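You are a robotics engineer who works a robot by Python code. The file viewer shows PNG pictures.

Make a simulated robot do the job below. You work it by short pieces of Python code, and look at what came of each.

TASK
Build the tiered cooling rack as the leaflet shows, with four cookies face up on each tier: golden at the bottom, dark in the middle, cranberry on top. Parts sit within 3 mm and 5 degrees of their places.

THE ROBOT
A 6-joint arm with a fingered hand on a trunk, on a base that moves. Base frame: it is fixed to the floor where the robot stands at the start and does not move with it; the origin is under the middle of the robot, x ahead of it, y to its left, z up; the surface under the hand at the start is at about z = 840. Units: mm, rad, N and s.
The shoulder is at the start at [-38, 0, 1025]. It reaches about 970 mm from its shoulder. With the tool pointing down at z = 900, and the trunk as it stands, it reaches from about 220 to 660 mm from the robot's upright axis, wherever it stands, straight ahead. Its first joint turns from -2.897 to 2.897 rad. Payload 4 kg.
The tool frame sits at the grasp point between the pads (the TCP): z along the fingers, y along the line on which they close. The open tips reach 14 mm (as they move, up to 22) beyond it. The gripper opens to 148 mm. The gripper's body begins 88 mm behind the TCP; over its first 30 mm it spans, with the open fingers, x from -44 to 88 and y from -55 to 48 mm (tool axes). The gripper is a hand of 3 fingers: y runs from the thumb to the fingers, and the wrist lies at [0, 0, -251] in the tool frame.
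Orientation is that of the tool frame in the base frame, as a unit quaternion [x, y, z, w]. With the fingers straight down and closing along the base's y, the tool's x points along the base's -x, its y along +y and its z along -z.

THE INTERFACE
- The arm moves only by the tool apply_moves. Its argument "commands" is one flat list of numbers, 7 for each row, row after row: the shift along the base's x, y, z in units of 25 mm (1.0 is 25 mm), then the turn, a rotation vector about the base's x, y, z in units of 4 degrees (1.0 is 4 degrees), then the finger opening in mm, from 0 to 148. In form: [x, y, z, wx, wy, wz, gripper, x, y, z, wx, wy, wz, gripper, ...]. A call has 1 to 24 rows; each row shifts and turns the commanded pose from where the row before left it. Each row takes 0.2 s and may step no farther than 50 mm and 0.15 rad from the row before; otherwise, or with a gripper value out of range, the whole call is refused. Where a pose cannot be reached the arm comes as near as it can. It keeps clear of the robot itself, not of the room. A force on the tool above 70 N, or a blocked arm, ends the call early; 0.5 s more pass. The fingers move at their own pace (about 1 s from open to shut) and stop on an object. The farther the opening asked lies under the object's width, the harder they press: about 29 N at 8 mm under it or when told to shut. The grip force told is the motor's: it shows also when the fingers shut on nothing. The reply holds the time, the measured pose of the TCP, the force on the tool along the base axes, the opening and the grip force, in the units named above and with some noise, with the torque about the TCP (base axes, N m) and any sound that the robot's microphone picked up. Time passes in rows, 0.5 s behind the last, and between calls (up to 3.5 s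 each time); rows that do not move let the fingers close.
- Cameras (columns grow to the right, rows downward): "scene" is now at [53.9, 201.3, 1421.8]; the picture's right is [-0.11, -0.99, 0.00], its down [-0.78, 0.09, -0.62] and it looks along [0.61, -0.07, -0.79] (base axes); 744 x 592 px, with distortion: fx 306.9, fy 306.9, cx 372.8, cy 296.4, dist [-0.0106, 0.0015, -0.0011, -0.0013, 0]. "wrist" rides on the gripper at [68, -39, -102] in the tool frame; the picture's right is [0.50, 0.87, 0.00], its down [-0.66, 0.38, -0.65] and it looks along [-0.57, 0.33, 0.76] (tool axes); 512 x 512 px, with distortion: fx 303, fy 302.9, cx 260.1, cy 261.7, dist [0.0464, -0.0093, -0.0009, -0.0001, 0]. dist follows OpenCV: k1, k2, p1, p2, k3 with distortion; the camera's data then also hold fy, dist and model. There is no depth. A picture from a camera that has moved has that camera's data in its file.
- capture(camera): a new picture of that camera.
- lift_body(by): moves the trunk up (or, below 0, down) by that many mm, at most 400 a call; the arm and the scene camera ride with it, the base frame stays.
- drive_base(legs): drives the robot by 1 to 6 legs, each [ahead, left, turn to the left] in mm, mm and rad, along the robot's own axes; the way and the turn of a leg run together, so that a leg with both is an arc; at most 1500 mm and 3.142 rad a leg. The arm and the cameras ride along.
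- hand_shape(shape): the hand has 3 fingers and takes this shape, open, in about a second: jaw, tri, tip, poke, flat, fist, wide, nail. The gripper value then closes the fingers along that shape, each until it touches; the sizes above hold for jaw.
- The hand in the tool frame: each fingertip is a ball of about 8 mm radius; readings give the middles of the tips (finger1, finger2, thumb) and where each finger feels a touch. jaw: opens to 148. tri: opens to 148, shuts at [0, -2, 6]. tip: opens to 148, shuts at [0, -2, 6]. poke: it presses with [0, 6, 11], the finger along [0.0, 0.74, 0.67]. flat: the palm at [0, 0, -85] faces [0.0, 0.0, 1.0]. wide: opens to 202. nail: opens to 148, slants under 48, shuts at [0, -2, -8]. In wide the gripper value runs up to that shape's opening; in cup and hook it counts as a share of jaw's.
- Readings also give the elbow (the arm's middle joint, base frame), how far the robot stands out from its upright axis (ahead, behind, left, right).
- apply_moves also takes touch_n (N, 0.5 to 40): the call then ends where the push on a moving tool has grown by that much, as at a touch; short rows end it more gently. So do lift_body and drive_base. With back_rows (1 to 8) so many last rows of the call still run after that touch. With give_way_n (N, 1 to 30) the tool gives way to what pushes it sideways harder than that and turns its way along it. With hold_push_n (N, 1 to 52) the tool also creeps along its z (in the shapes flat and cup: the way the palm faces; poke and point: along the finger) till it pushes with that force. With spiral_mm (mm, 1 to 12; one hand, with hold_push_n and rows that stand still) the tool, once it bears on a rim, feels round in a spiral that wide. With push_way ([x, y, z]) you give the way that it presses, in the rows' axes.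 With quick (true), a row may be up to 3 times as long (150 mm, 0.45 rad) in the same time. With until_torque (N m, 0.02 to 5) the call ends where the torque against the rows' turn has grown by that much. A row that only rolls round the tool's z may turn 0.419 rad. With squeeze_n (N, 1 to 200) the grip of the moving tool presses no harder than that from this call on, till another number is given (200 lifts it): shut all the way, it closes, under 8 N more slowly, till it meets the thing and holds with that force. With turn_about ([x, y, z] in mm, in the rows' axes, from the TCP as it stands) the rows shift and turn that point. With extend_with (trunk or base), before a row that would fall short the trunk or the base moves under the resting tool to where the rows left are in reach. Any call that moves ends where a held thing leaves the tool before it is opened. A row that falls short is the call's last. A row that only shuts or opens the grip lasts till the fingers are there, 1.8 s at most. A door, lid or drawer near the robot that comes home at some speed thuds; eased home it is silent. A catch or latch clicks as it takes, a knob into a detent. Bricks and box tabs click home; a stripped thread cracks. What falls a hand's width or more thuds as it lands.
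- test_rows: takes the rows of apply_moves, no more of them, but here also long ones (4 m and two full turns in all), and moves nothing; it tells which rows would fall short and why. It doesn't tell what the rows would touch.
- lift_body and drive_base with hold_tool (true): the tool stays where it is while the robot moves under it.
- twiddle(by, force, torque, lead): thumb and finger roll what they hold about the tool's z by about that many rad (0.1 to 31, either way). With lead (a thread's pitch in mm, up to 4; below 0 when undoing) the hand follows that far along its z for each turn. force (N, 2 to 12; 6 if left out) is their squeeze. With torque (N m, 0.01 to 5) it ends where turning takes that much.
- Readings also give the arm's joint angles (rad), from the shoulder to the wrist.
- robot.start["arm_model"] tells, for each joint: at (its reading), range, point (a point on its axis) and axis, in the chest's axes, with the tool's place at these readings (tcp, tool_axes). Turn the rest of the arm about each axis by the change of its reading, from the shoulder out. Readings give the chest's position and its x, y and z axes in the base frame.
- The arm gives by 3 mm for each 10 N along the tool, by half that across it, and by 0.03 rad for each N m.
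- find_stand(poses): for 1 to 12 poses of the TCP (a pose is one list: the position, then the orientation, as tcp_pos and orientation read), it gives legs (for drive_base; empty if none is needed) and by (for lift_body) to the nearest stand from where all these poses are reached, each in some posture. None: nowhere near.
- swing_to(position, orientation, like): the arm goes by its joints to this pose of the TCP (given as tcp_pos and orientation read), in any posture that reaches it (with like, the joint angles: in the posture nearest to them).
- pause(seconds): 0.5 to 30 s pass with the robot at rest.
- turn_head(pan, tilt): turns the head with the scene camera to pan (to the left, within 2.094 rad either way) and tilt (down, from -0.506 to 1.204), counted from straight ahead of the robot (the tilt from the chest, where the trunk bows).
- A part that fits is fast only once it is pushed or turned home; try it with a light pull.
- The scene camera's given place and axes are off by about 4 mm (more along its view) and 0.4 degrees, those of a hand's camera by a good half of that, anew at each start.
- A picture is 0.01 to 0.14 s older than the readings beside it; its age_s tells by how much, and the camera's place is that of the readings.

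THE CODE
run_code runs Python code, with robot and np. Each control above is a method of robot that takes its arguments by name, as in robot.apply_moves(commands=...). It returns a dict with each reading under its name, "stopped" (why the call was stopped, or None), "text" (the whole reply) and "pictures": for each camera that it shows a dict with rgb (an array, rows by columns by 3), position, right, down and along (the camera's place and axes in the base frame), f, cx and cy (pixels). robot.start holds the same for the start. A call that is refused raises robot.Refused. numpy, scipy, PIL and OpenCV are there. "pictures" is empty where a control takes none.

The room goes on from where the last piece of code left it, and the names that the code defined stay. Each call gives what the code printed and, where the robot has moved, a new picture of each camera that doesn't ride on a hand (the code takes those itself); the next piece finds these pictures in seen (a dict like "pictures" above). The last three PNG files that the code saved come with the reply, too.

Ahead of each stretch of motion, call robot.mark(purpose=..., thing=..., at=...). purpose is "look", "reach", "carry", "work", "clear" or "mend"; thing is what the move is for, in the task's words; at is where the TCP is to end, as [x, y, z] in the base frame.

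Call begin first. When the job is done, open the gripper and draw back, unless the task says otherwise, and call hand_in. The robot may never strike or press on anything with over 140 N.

Request:
begin()

```text
The code runs in /workdir/runs/start0.
time_s: 0.0
tcp_pos: [332.0, -96.6, 1107.8]
orientation: [0.0, 1.0, 0.001, -0.001]
contact_force: [-0.5, 0.5, -0.6]
wrist_torque: [-0.01, 0.0, -0.04]
width: 148.0
gripper_force: 0.0
shape: jaw
fingertips: [[70.6, 40.2, 5.5], [-71.4, 40.5, 5.7], [0.2, -81.9, 5.5]]
joint angles: [0.312, -0.183, 0.0, 1.799, 0.059, 1.346, -1.89]
elbow: [2.8, 7.1, 1399.4]
trunk travel left (down, up): [-175.0, 142.0]
robot x, y, heading: [-2.7, 0.6, -0.004]
stands out: [414.0, 313.0, 343.0, 260.0]
chest position: [-67.4, 2.1, 1031.3]
chest axes: [[0.9823, 0.0, -0.1875], [0.0, 1.0, 0.0], [0.1875, 0.0, 0.9823]]
head pan, tilt: [-0.115, 0.904]
at 0 s; pictures: scene
```

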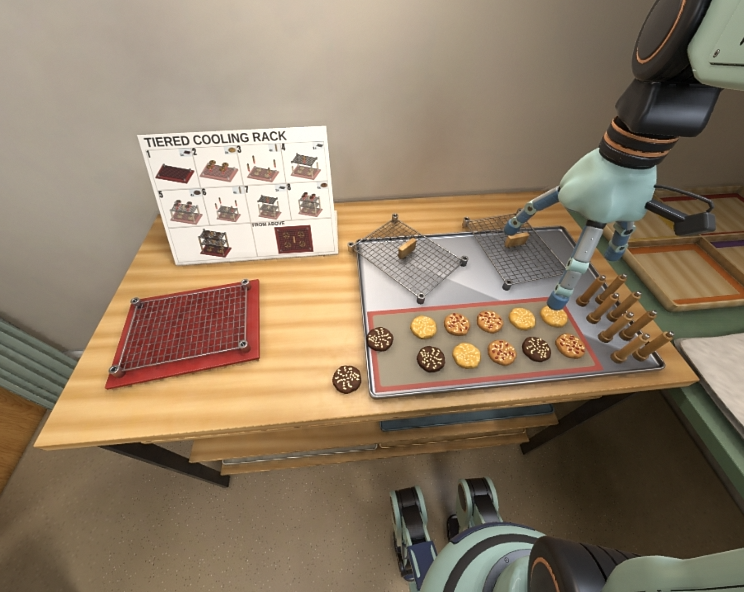

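```python
import cv2, json
from PIL import Image
print({k:(v if k!='pictures' else list(v.keys())) for k,v in robot.start.items()})
s=robot.capture(camera='scene')
print(s.keys())
p=s['pictures']['scene']; print({k:v for k,v in p.items() if k!='rgb'})
def crop(img,x0,y0,x1,y1,sc,name):
    im=Image.fromarray(img).crop((x0,y0,x1,y1)).resize((int((x1-x0)*sc),int((y1-y0)*sc)),Image.LANCZOS); im.save(name)
crop(p['rgb'],130,115,350,275,6,'a.png')
crop(p['rgb'],330,195,700,410,4,'b.png')
w=robot.capture(camera='wrist'); Image.fromarray(w['pictures']['wrist']['rgb']).resize((1024,1024),Image.LANCZOS).save('c.png')
```

```text
{'stopped': None, 'text': 'time_s: 0.0\ntcp_pos: [332.0, -96.6, 1107.8]\norientation: [0.0, 1.0, 0.001, -0.001]\ncontact_force: [-0.5, 0.5, -0.6]\nwrist_torque: [-0.01, 0.0, -0.04]\nwidth: 148.0\ngripper_force: 0.0\nshape: jaw\nfingertips: [[70.6, 40.2, 5.5], [-71.4, 40.5, 5.7], [0.2, -81.9, 5.5]]\njoint angles: [0.312, -0.183, 0.0, 1.799, 0.059, 1.346, -1.89]\nelbow: [2.8, 7.1, 1399.4]\ntrunk travel left (down, up): [-175.0, 142.0]\nrobot x, y, heading: [-2.7, 0.6, -0.004]\nstands out: [414.0, 313.0, 343.0, 260.0]\nchest position: [-67.4, 2.1, 1031.3]\nchest axes: [[0.9823, 0.0, -0.1875], [0.0, 1.0, 0.0], [0.1875, 0.0, 0.9823]]\nhead pan, tilt: [-0.115, 0.904]', 'time_s': 0.0, 'tcp_pos': [332.0, -96.6, 1107.8], 'orientation': [0.0, 1.0, 0.001, -0.001], 'contact_force': [-0.5, 0.5, -0.6], 'wrist_torque': [-0.01, 0.0, -0.04], 'width': 148.0, 'gripper_force': 0.0, 'shape': 'jaw', 'fingertips': [[70.6, 40.2, 5.5], [-71.4, 40.5, 5.7], [0.2, -81.9, 5.5]], 'joint angles': [0.312, -0.183, 0.0, 1.799, 0.059, 1.346, -1.89], 'elbow': [2.8, 7.1, 1399.4], 'trunk travel left (down, up)': [-175.0, 142.0], 'robot x, y, heading': [-2.7, 0.6, -0.004], 'stands out': [414.0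, 313.0, 343.0, 260.0], 'chest position': [-67.4, 2.1, 1031.3], 'chest axes': [[0.9823, 0.0, -0.1875], [0.0, 1.0, 0.0], [0.1875, 0.0, 0.9823]], 'head pan, tilt': [-0.115, 0.904], 'pictures': ['scene', 'wrist'], 'arm_model': {'at': [0.31224, -0.18378, 0.0, 1.79996, 0.05899, 1.34582, -1.89106], 'range': [[-2.86234, 2.86234], [-1.46608, 2.05949], [0.0, 0.0], [0.03491, 2.56563], [-2.86234, 2.86234], [-2.00713, 2.00713], [-3.00197, 3.00197]], 'point': [[30.0, 0.0, -167.5], [30.0, 0.0, 0.0], [10.5, 6.3, 110.4], [0.5, 9.5, 375.0], [107.3, -24.9, 408.0], [330.7, -97.0, 397.3], [343.8, -97.1, 328.6]], 'axis': [[0.0, 0.0, -1.0], [0.3071, 0.9517, 0.0], [0.0, 0.0, 0.0], [0.3071, 0.9517, 0.0], [0.9507, -0.3068, -0.0454], [0.3092, 0.9492, 0.0589], [0.1877, -0.0001, -0.9822]], 'slides': [False, False, False, False, False, False, False], 'tcp': [377.7, -97.1, 151.1], 'tool_axes': [[-0.9822, 0.0, -0.1877], [0.0, 1.0, -0.0001], [0.1877, -0.0001, -0.9822]]}}
dict_keys(['stopped', 'text', 'taken', 'pictures'])
{'position': array([  53.9,  201.3, 1421.8]), 'right': array([-0.1143, -0.9935,  0.    ]), 'down': array([-0.7804,  0.0898, -0.6188]), 'along': array([ 0.6147, -0.0707, -0.7856]), 'f': 306.9, 'cx': 372.8, 'cy': 296.4, 'fy': 306.9, 'dist': array([-0.0106,  0.0015, -0.0011, -0.0013,  0.    ]), 'model': 'radial', 'age_s': 0.092}
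at 0 s; pictures: a.png, b.png, c.png
```

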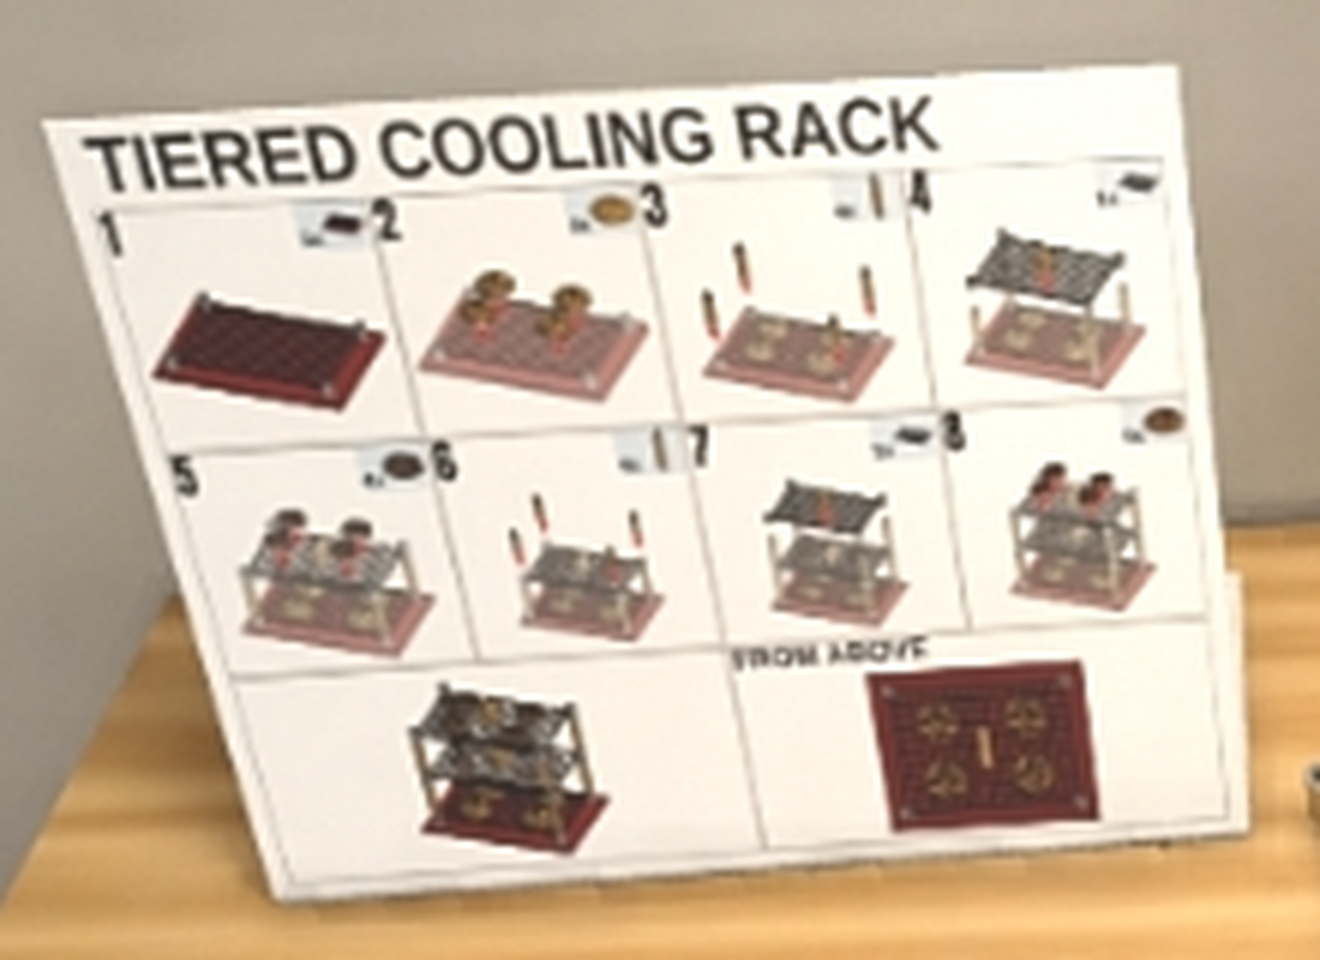

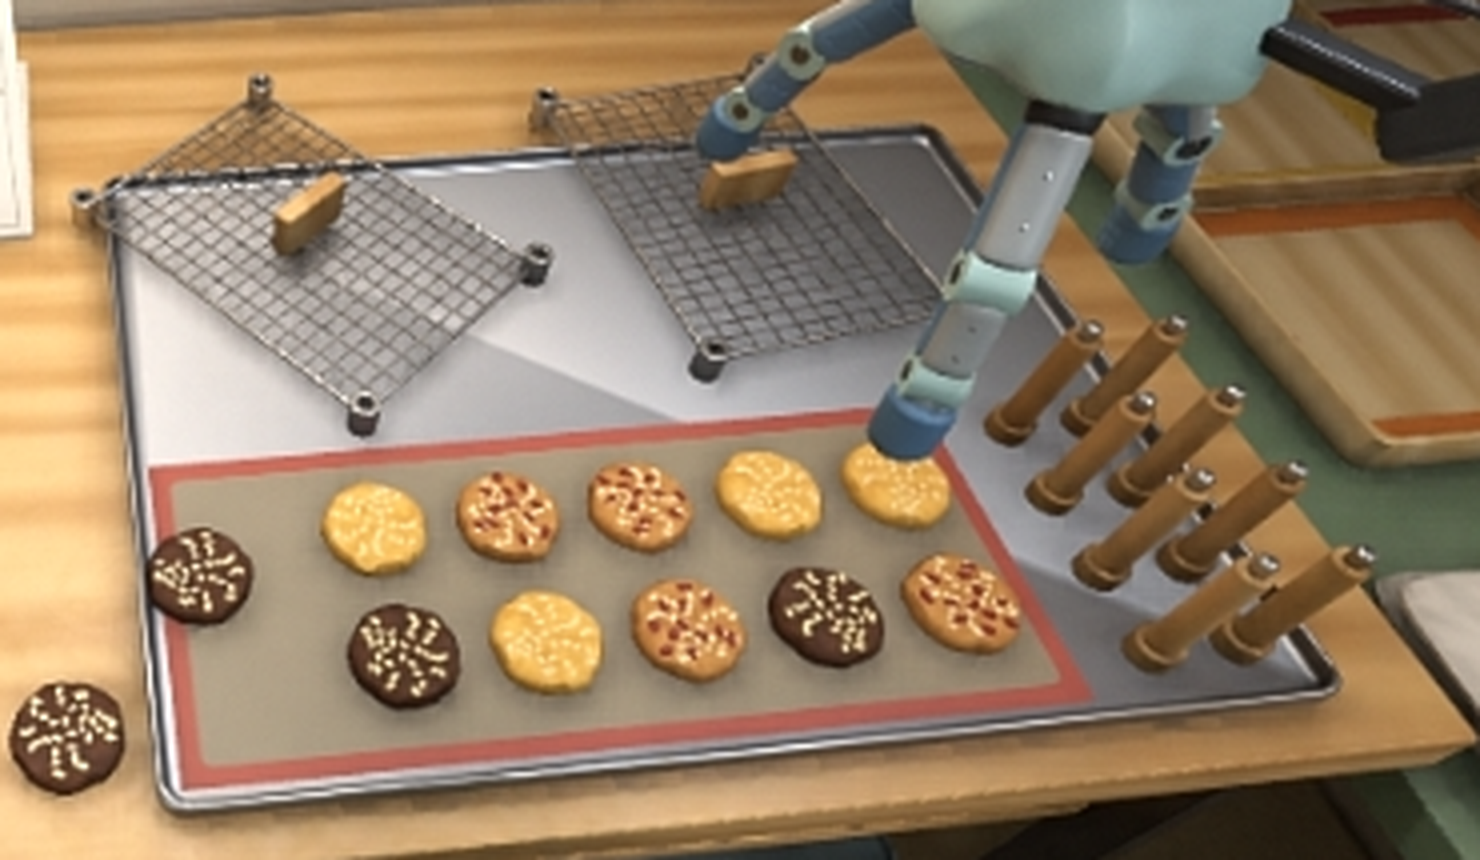

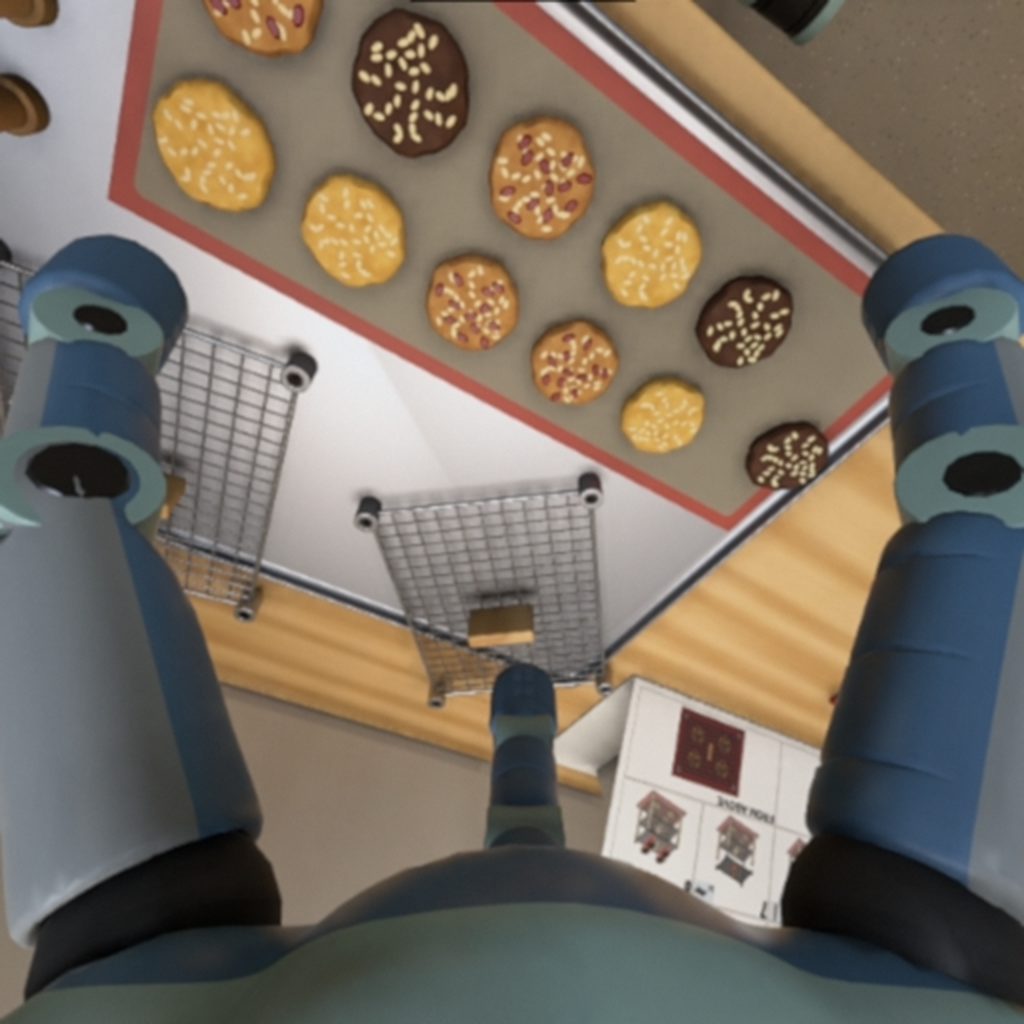

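```python
from scipy.spatial.transform import Rotation as Rot
np.set_printoptions(precision=2,suppress=True,linewidth=160)
def K(p): return np.array([[p['f'],0,p['cx']],[0,p.get('fy',p['f']),p['cy']],[0,0,1.]])
def Rc(p): return np.array([p['right'],p['down'],p['along']]).T
def rays(p,uv):
    uv=np.array(uv,float).reshape(-1,1,2)
    n=cv2.undistortPoints(uv,K(p),np.array(p['dist'],float)).reshape(-1,2)
    d=np.c_[n,np.ones(len(n))]@Rc(p).T
    return d/np.linalg.norm(d,axis=1)[:,None]
def onz(p,uv,z):
    d=rays(p,uv); o=np.array(p['position'])
    return o+d*((z-o[2])/d[:,2])[:,None]
def proj(p,X):
    X=np.array(X,float).reshape(-1,3)
    c=(X-np.array(p['position']))@Rc(p)
    return cv2.projectPoints(c.reshape(-1,1,3),np.zeros(3),np.zeros(3),K(p),np.array(p['dist'],float))[0].reshape(-1,2)
def avg(cam,n=6):
    ps=[robot.capture(camera=cam)['pictures'][cam] for i in range(n)]
    q=dict(ps[-1]); q['rgb']=np.clip(np.mean([a['rgb'].astype(float) for a in ps],0)+.5,0,255).astype(np.uint8)
    for k in ['position','right','down','along']: q[k]=np.mean([a[k] for a in ps],0)
    U,_,Vt=np.linalg.svd(Rc(q)); M=U@Vt
    q['right'],q['down'],q['along']=M.T
    return q
def ortho(p,x0,x1,y0,y1,z,sc,name=None,grid=50):
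    # rows: x decreasing, columns: y decreasing
    xs=np.arange(x1,x0,-1/sc); ys=np.arange(y1,y0,-1/sc)
    X,Y=np.meshgrid(xs,ys,indexing='ij')
    P=np.c_[X.ravel(),Y.ravel(),np.full(X.size,z)]
    c=(P-np.array(p['position']))@Rc(p)
    a=c[:,0]/c[:,2]; b=c[:,1]/c[:,2]; k1,k2,p1,p2,k3=p['dist']; r2=a*a+b*b; g=1+k1*r2+k2*r2*r2
    u=(a*g+2*p1*a*b+p2*(r2+2*a*a))*p['f']+p['cx']; v=(b*g+p1*(r2+2*b*b)+2*p2*a*b)*p.get('fy',p['f'])+p['cy']
    u[(c[:,2]<=0)|(r2>3)]=-10
    im=cv2.remap(p['rgb'],u.reshape(X.shape).astype(np.float32),v.reshape(X.shape).astype(np.float32),cv2.INTER_CUBIC)
    if grid:
        for x in range(int(np.ceil(x0/grid))*grid,int(x1)+1,grid):
            r=int(round((x1-x)*sc)); cv2.line(im,(0,r),(12,r),(0,255,255),1); cv2.putText(im,str(x),(14,r+4),0,.4,(0,255,255),1)
            for y in range(int(np.ceil(y0/grid))*grid,int(y1)+1,grid):
                cv2.drawMarker(im,(int(round((y1-y)*sc)),r),(0,255,255),cv2.MARKER_CROSS,7,1)
        for y in range(int(np.ceil(y0/grid))*grid,int(y1)+1,grid):
            cc=int(round((y1-y)*sc)); cv2.putText(im,str(y),(cc-10,12),0,.4,(0,255,255),1)
    if name: Image.fromarray(im).save(name)
    return im
S0=avg('scene',8); W0=avg('wrist',8)
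print({k:v for k,v in W0.items() if k!='rgb'})
ortho(S0,200,800,-450,800,840,1.3,'a.png')
ortho(W0,200,800,-450,400,840,1.5,'b.png')
crop(S0['rgb'],95,265,275,400,7,'c.png')
```

```text
{'position': array([ 263.4, -136.6, 1210.5]), 'right': array([-0.5 ,  0.87,  0.  ]), 'down': array([0.66, 0.38, 0.65]), 'along': array([ 0.57,  0.33, -0.76]), 'f': 303.0, 'cx': 260.1, 'cy': 261.7, 'fy': 302.9, 'dist': array([ 0.05, -0.01, -0.  , -0.  ,  0.  ]), 'model': 'radial', 'age_s': 0.083}
at 0 s; pictures: a.png, b.png, c.png
```

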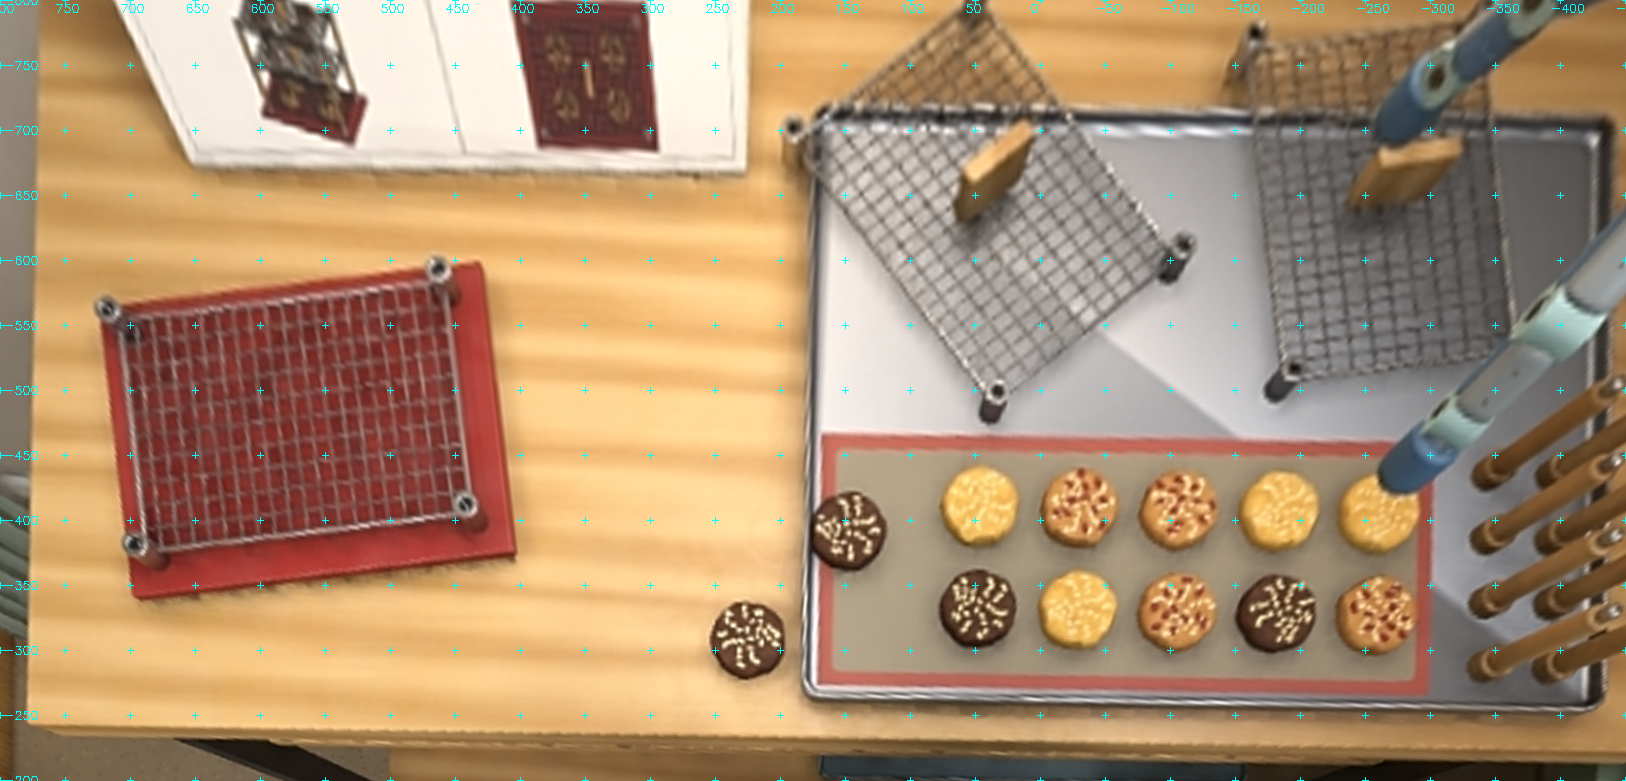

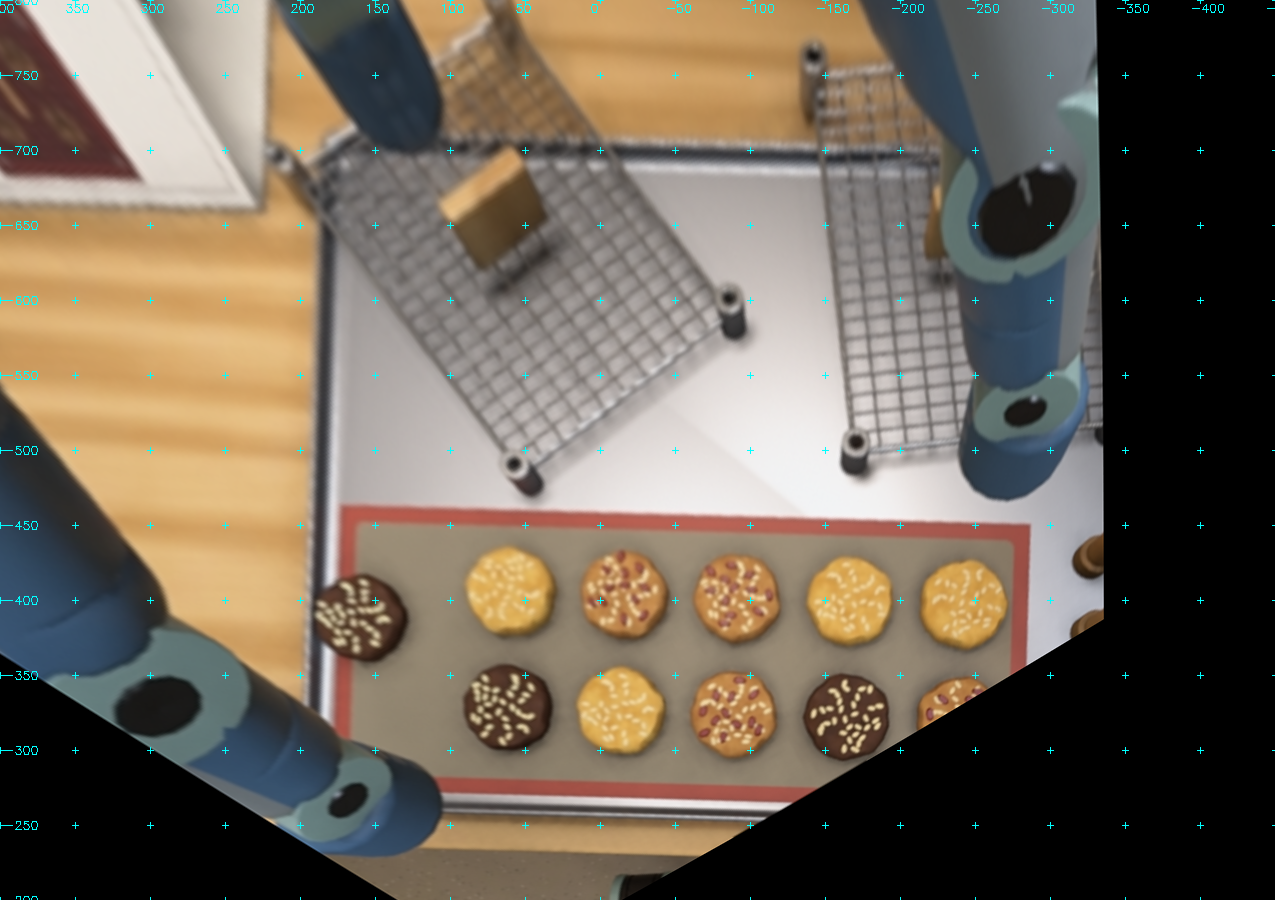

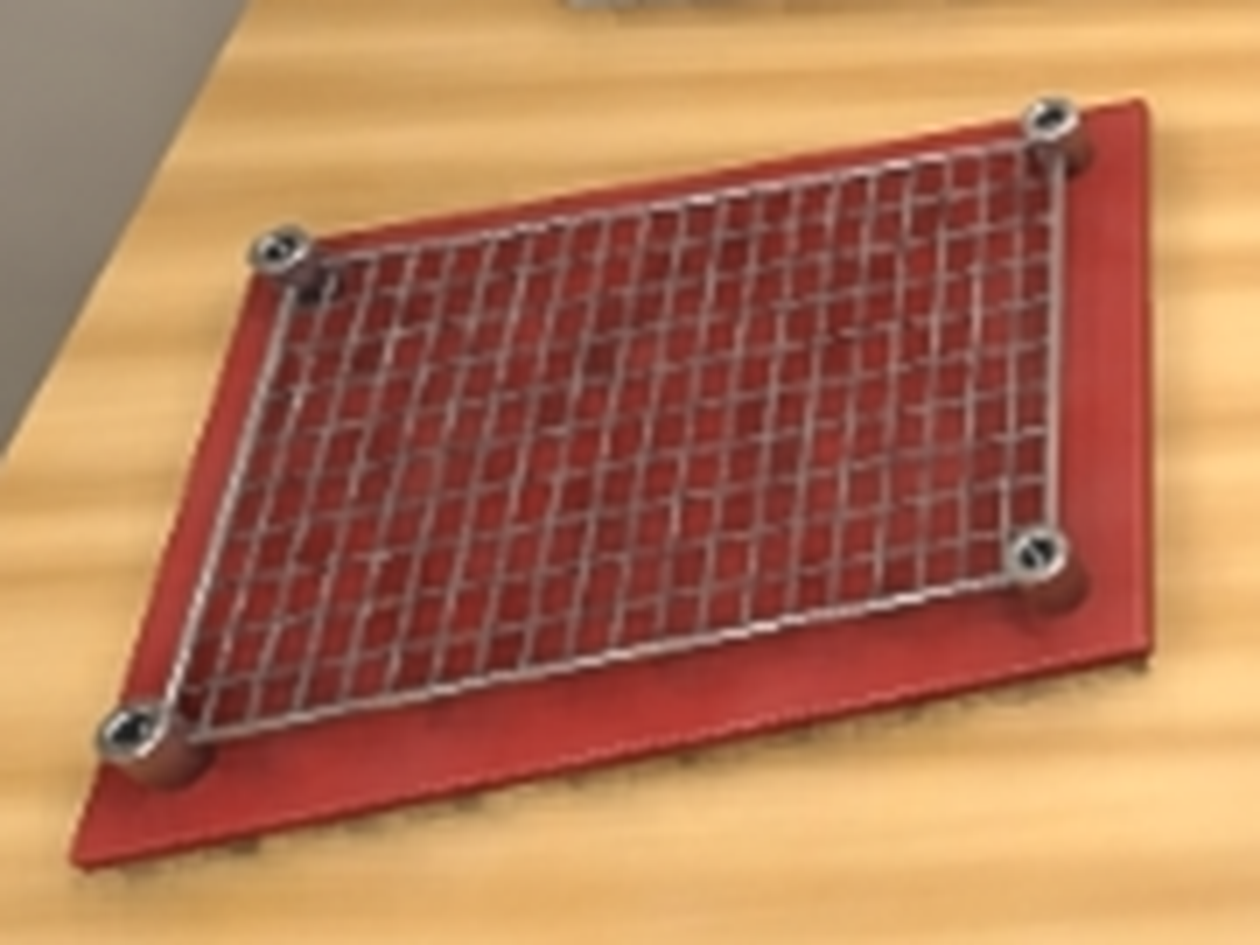

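```python
crop(S0['rgb'],565,260,690,375,9,'a.png')
src=np.float32([[137.5,135],[326,126],[336.5,252.5],[176,264.5]])
H=cv2.getPerspectiveTransform(src,np.float32([[0,0],[1500,0],[1500,1060],[0,1060]]))
Image.fromarray(cv2.warpPerspective(S0['rgb'],H,(1500,1060),flags=cv2.INTER_LANCZOS4)).save('b.png')
crop(W0['rgb'],290,325,430,470,8,'c.png')
print(onz(S0,[[408,492],[478,482]],150), onz(S0,[[300,440],[400,447],[530,432]],600))
def qdown(yaw):
    return (Rot.from_euler('z',yaw,degrees=True)*Rot.from_quat([0,1,0,0])).as_quat()
pts=[(435,-390,920),(285,-390,920),(545,692,940),(372,672,940),(545,692,1040),(305,225,860),(630,-250,890),(630,40,890)]
r=robot.find_stand(poses=[list(p)+list(qdown(0)) for p in pts]); print(r)
r=robot.find_stand(poses=[list(p)+list(qdown(0)) for p in pts[:5]]); print(r)
r=robot.find_stand(poses=[list(p)+list(qdown(0)) for p in [(403,-240,860),(320,-240,860),(500,620,880),(305,225,860)]]); print(r)
```

```text
[[ 162.23   63.35  150.  ]
 [ 162.65 -191.99  150.  ]] [[ 264.11  359.77  600.  ]
 [ 219.56  114.51  600.  ]
 [ 215.03 -219.77  600.  ]]
{'stopped': None, 'text': 'legs: None\nby: None', 'legs': None, 'by': None, 'pictures': {}}
{'stopped': None, 'text': 'legs: None\nby: None', 'legs': None, 'by': None, 'pictures': {}}
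{'stopped': None, 'text': 'legs: [[0.0, 225.0, 0.0]]\nby: 100.0', 'legs': [[0.0, 225.0, 0.0]], 'by': 100.0, 'pictures': {}}
at 0 s; pictures: scene, a.png, b.png, c.png
```

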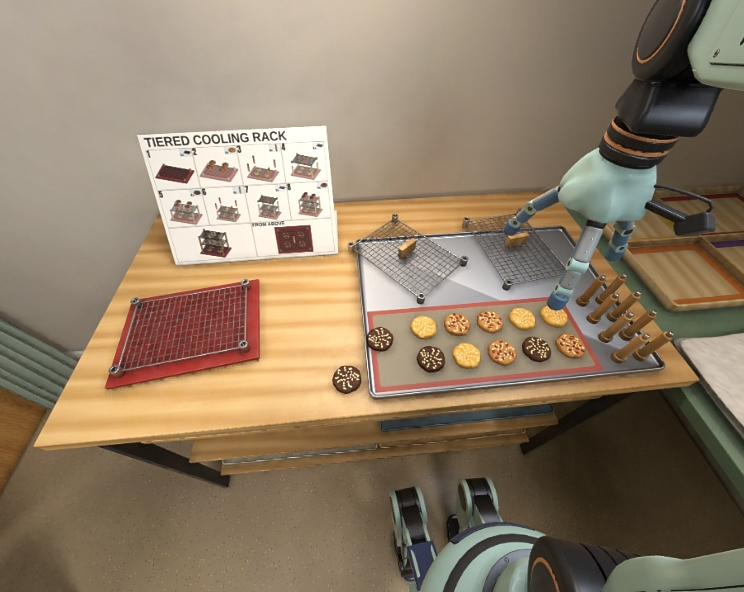

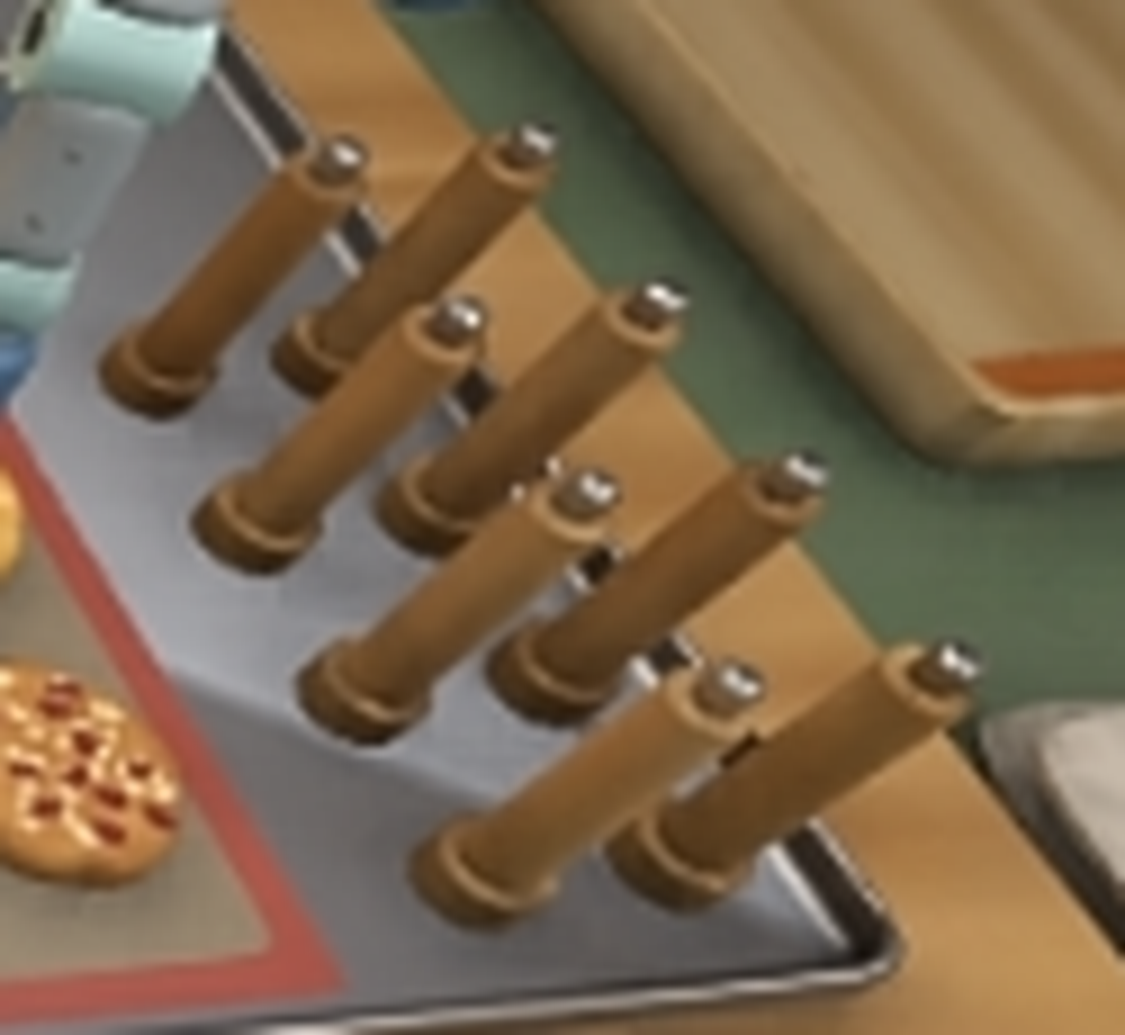

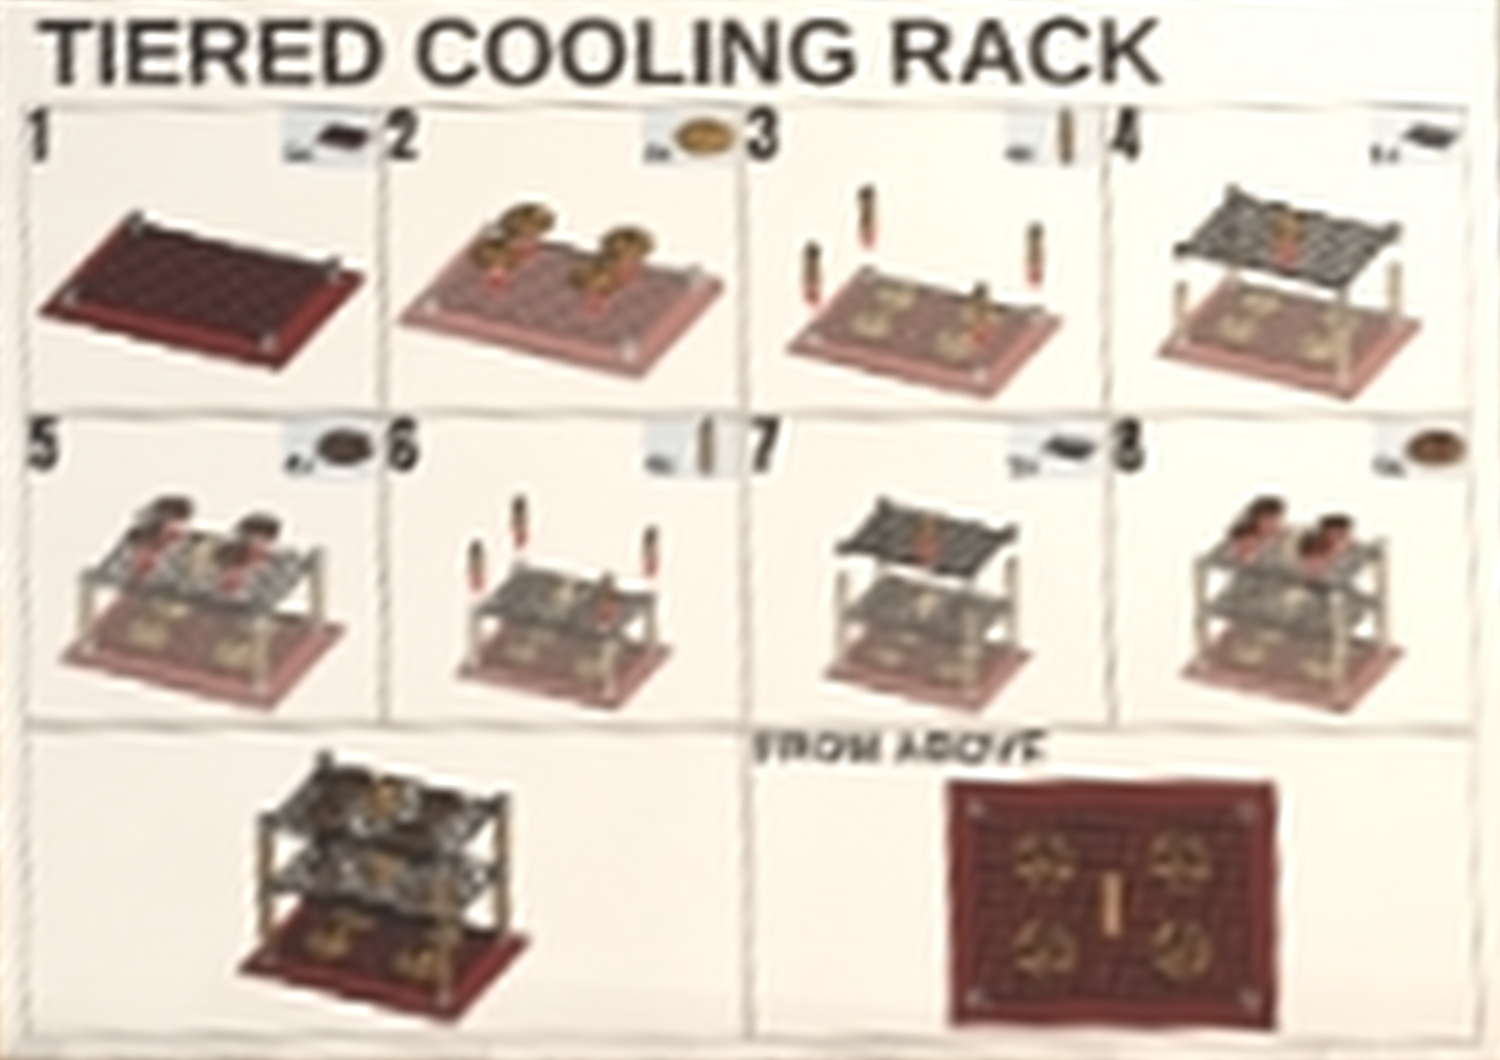

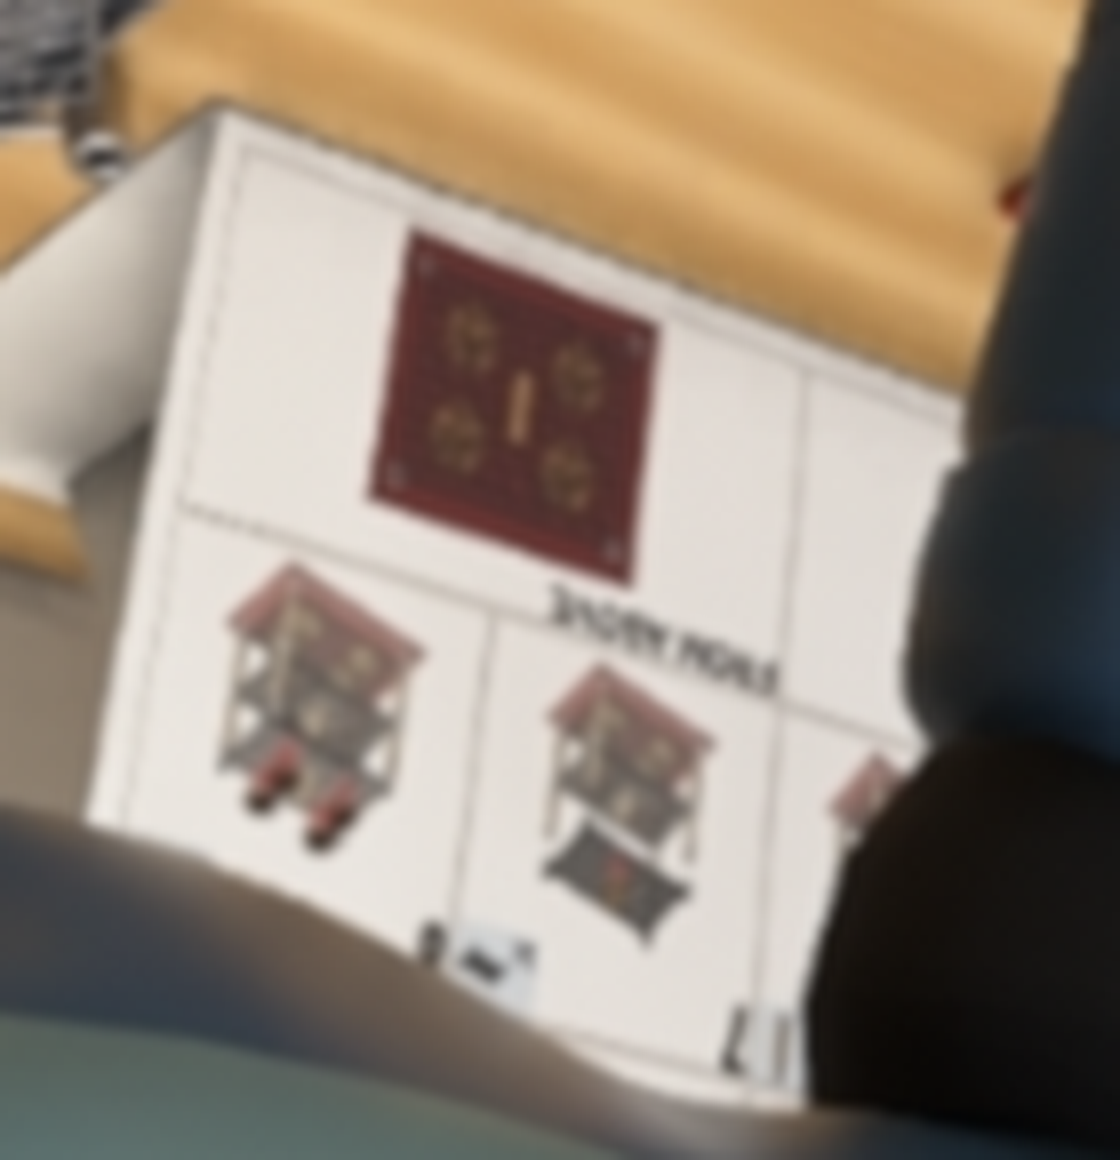

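```python
def tri(obs):
    A=np.zeros((3,3)); b=np.zeros(3); L=[]
    for p,uv in obs:
        d=rays(p,uv)[0]; M=np.eye(3)-np.outer(d,d); A+=M; b+=M@p['position']; L.append((M,p['position']))
    X=np.linalg.solve(A,b); return X,[round(float(np.linalg.norm(M@(X-o))),1) for M,o in L]
f=lambda u,v:(565+u/9-.5,260+v/9-.5)
bases=[(158,378),(328,362),(256,532),(436,514),(362,700),(552,680),(480,880),(680,862)]
tops=[(342,155),(535,143),(460,315),(662,298),(592,488),(803,468),(735,682),(955,660)]
for b,t in zip(bases,tops):
    B=onz(S0,f(*b),845)[0]
    zs=np.arange(880,1000,.5); e=np.linalg.norm(proj(S0,np.c_[np.full(len(zs),B[0]),np.full(len(zs),B[1]),zs])-f(*t),axis=1)
    print(B,zs[e.argmin()],e.min().round(2))
for x in [620,660,680,700,720,740,780]:
    print(x,robot.find_stand(poses=[[x,0,920]+list(qdown(0))])['text'].replace('\n',' '))
for y in [500,560,600,640,680]:
    print('y',y,robot.find_stand(poses=[[300,y,920]+list(qdown(0))])['text'].replace('\n',' '))
print('floor',onz(S0,[[45,400],[80,375],[20,470],[228,485],[524,452]],0))
crop(S0['rgb'],150,380,620,592,3,'a.png')
```

```text
[ 432.57 -343.13  845.  ] 931.0 1.02
[ 432.29 -391.33  845.  ] 931.0 0.12
[ 383.38 -341.87  845.  ] 930.5 1.0
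[ 383.12 -391.01  845.  ] 931.0 0.52
[ 334.13 -340.43  845.  ] 931.5 1.01
[ 333.83 -390.26  845.  ] 932.0 0.82
[ 285.7  -340.09  845.  ] 931.0 0.81
[ 284.36 -389.73  845.  ] 931.0 1.18
620 legs: [] by: 100.0
660 legs: [] by: 100.0
680 legs: [[0.0, 0.0, -1.571]] by: 100.0
700 legs: None by: None
720 legs: None by: None
740 legs: None by: None
780 legs: None by: None
y 500 legs: [[0.0, 75.0, 0.0]] by: 0.0
y 560 legs: [[0.0, 150.0, 0.0]] by: 0.0
y 600 legs: [[0.0, 150.0, 0.0]] by: 0.0
y 640 legs: [[0.0, 225.0, 0.0]] by: 0.0
y 680 legs: [[0.0, 225.0, 0.0]] by: 100.0
floor [[ 725.1  1668.58    0.  ]
 [ 838.94 1562.95    0.  ]
 [ 426.82 1614.91    0.  ]
 [ 280.04  755.69    0.  ]
 [ 258.83 -467.75    0.  ]]
at 0 s; pictures: scene, a.png
```

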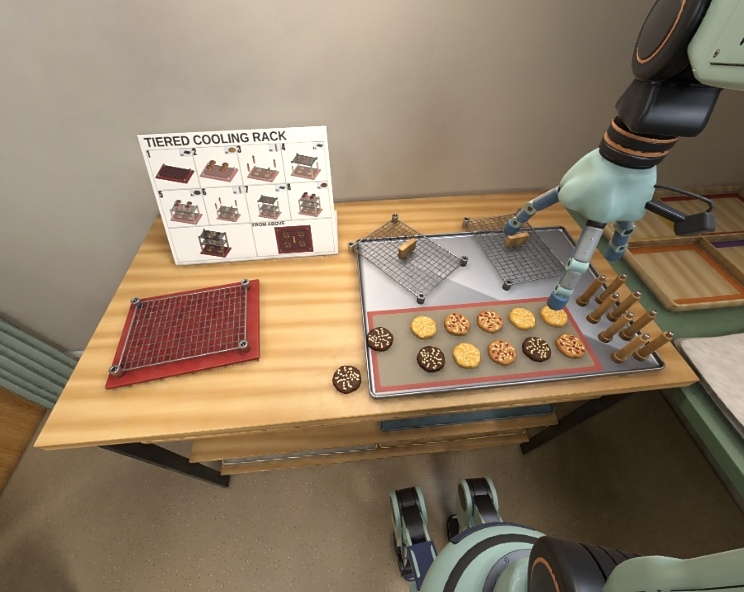

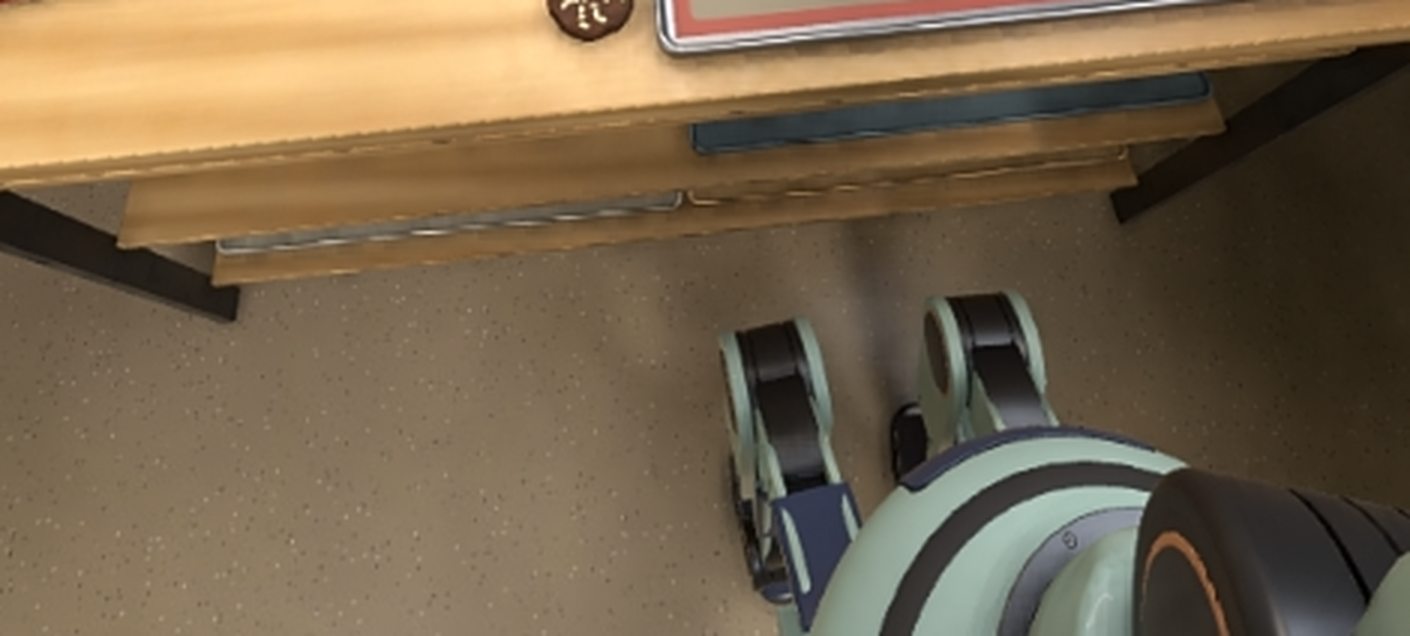

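```python
LOG=[]
def show(r,keys=('time_s','tcp_pos','orientation','contact_force','wrist_torque','width','gripper_force','fingertips','stopped')):
    global R
    R=r; LOG.append({k:v for k,v in r.items() if k!='pictures'})
    print(r['text'])
    return r
robot.mark(purpose='reach',thing='golden cookie',at=[403,50,865])
r=show(robot.lift_body(by=130))
S1=avg('scene',6); W1=avg('wrist',6)
Image.fromarray(W1['rgb']).resize((1024,1024),Image.LANCZOS).save('a.png')
print(S1['position'])
```

```text
time_s: 2.1
tcp_pos: [330.0, -96.7, 1237.6]
orientation: [0.0, 1.0, 0.0, 0.001]
contact_force: [-0.9, 0.1, 0.5]
wrist_torque: [-0.04, -0.05, 0.01]
width: 148.0
gripper_force: 0.1
shape: jaw
fingertips: [[70.6, 40.2, 5.5], [-71.4, 40.5, 5.7], [0.2, -81.9, 5.5]]
joint angles: [0.302, -0.157, 0.0, 1.881, 0.028, 1.328, -1.878]
elbow: [2.5, 6.5, 1533.2]
trunk travel left (down, up): [-305.0, 12.0]
robot x, y, heading: [-2.7, 0.6, -0.004]
stands out: [412.0, 260.0, 343.0, 260.0]
chest position: [-44.5, 0.5, 1159.8]
chest axes: [[0.996, 0.0, -0.0893], [0.0, 1.0, 0.0], [0.0893, 0.0, 0.996]]
head pan, tilt: [-0.115, 0.904]
[  42.8  201.3 1554.6]
at 2 s; pictures: scene, a.png
```

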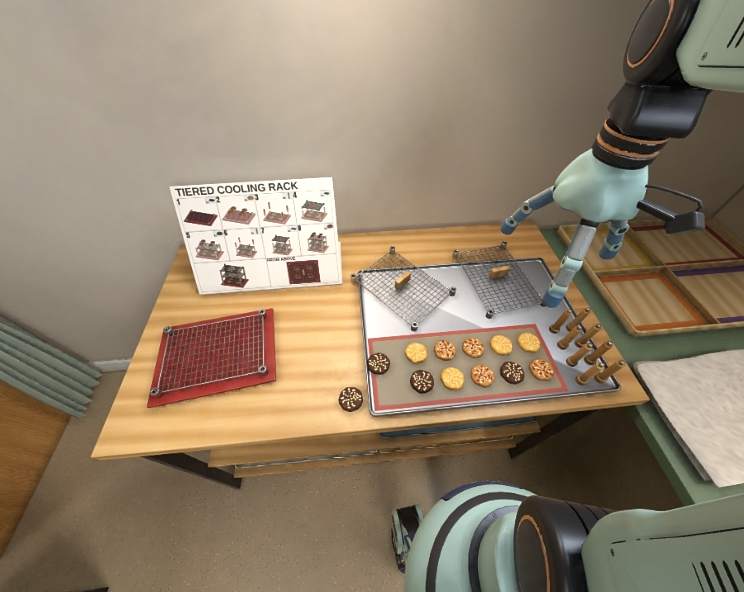

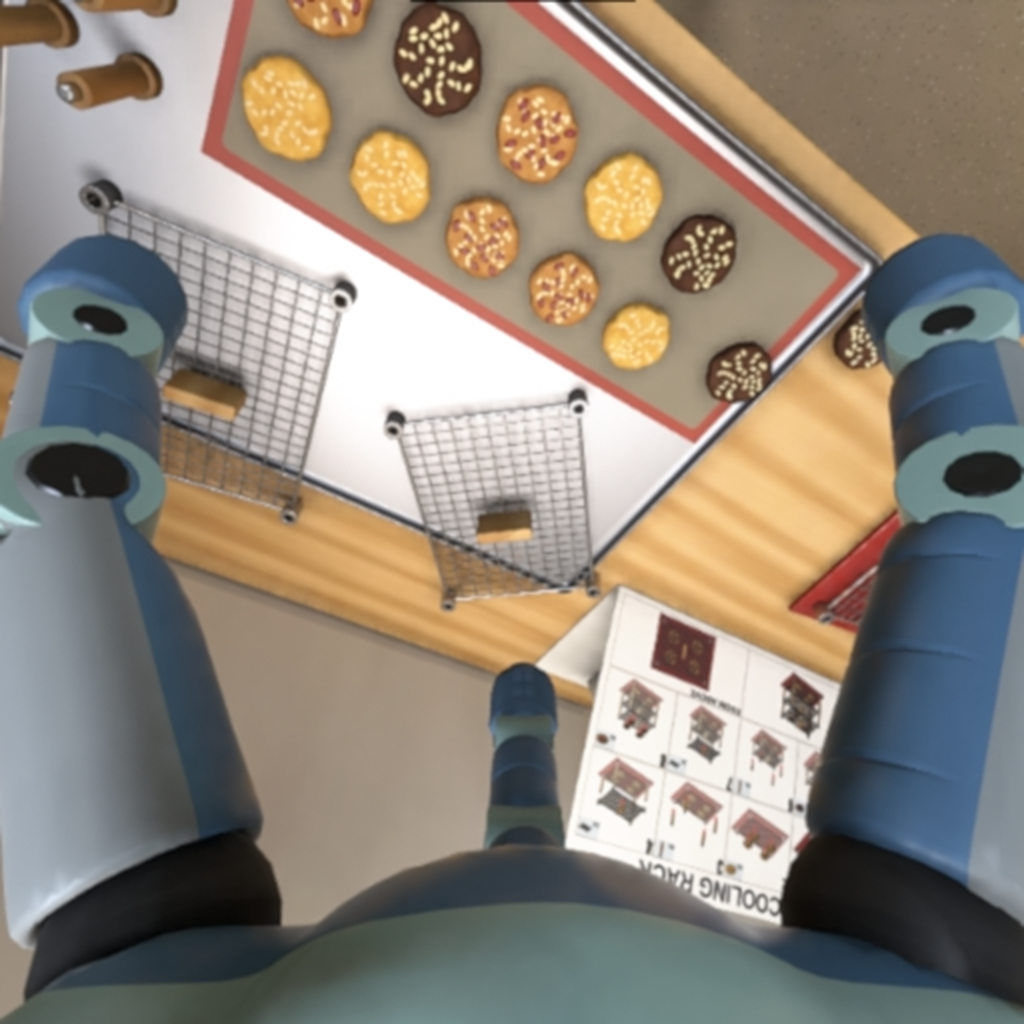

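```python
robot.mark(purpose='reach',thing='golden cookie',at=[403,50,865])
r=show(robot.drive_base(legs=[[55,228,0.004]]))
S2=avg('scene',6); W2=avg('wrist',6)
Image.fromarray(W2['rgb']).resize((1024,1024),Image.LANCZOS).save('a.png')
print(S2['position'],W2['position'])
```

```text
time_s: 7.9
tcp_pos: [359.9, 19.0, 1237.8]
orientation: [0.0, 1.0, 0.0, -0.001]
contact_force: [0.2, 0.1, -0.2]
wrist_torque: [0.0, 0.0, 0.01]
width: 148.0
gripper_force: 0.2
shape: jaw
fingertips: [[70.6, 40.2, 5.5], [-71.4, 40.5, 5.7], [0.2, -81.9, 5.5]]
joint angles: [0.3, -0.154, 0.0, 1.878, 0.028, 1.333, -1.876]
elbow: [30.1, 121.9, 1533.4]
trunk travel left (down, up): [-305.0, 12.0]
robot x, y, heading: [27.0, 116.9, -0.0]
stands out: [414.0, 260.0, 343.0, 260.0]
chest position: [-15.2, 114.6, 1159.8]
chest axes: [[0.9959, 0.0008, -0.0907], [-0.0008, 1.0, 0.0], [0.0907, 0.0001, 0.9959]]
head pan, tilt: [-0.115, 0.904]
stops so far: 1
stopped in leg 1: the robot was blocked (the scanner: something stands in the base's way); the commanded pose is now the measured one
[  72.4  316.4 1554.6] [ 291.1  -20.6 1340.1]
at 8 s; pictures: scene, a.png
```

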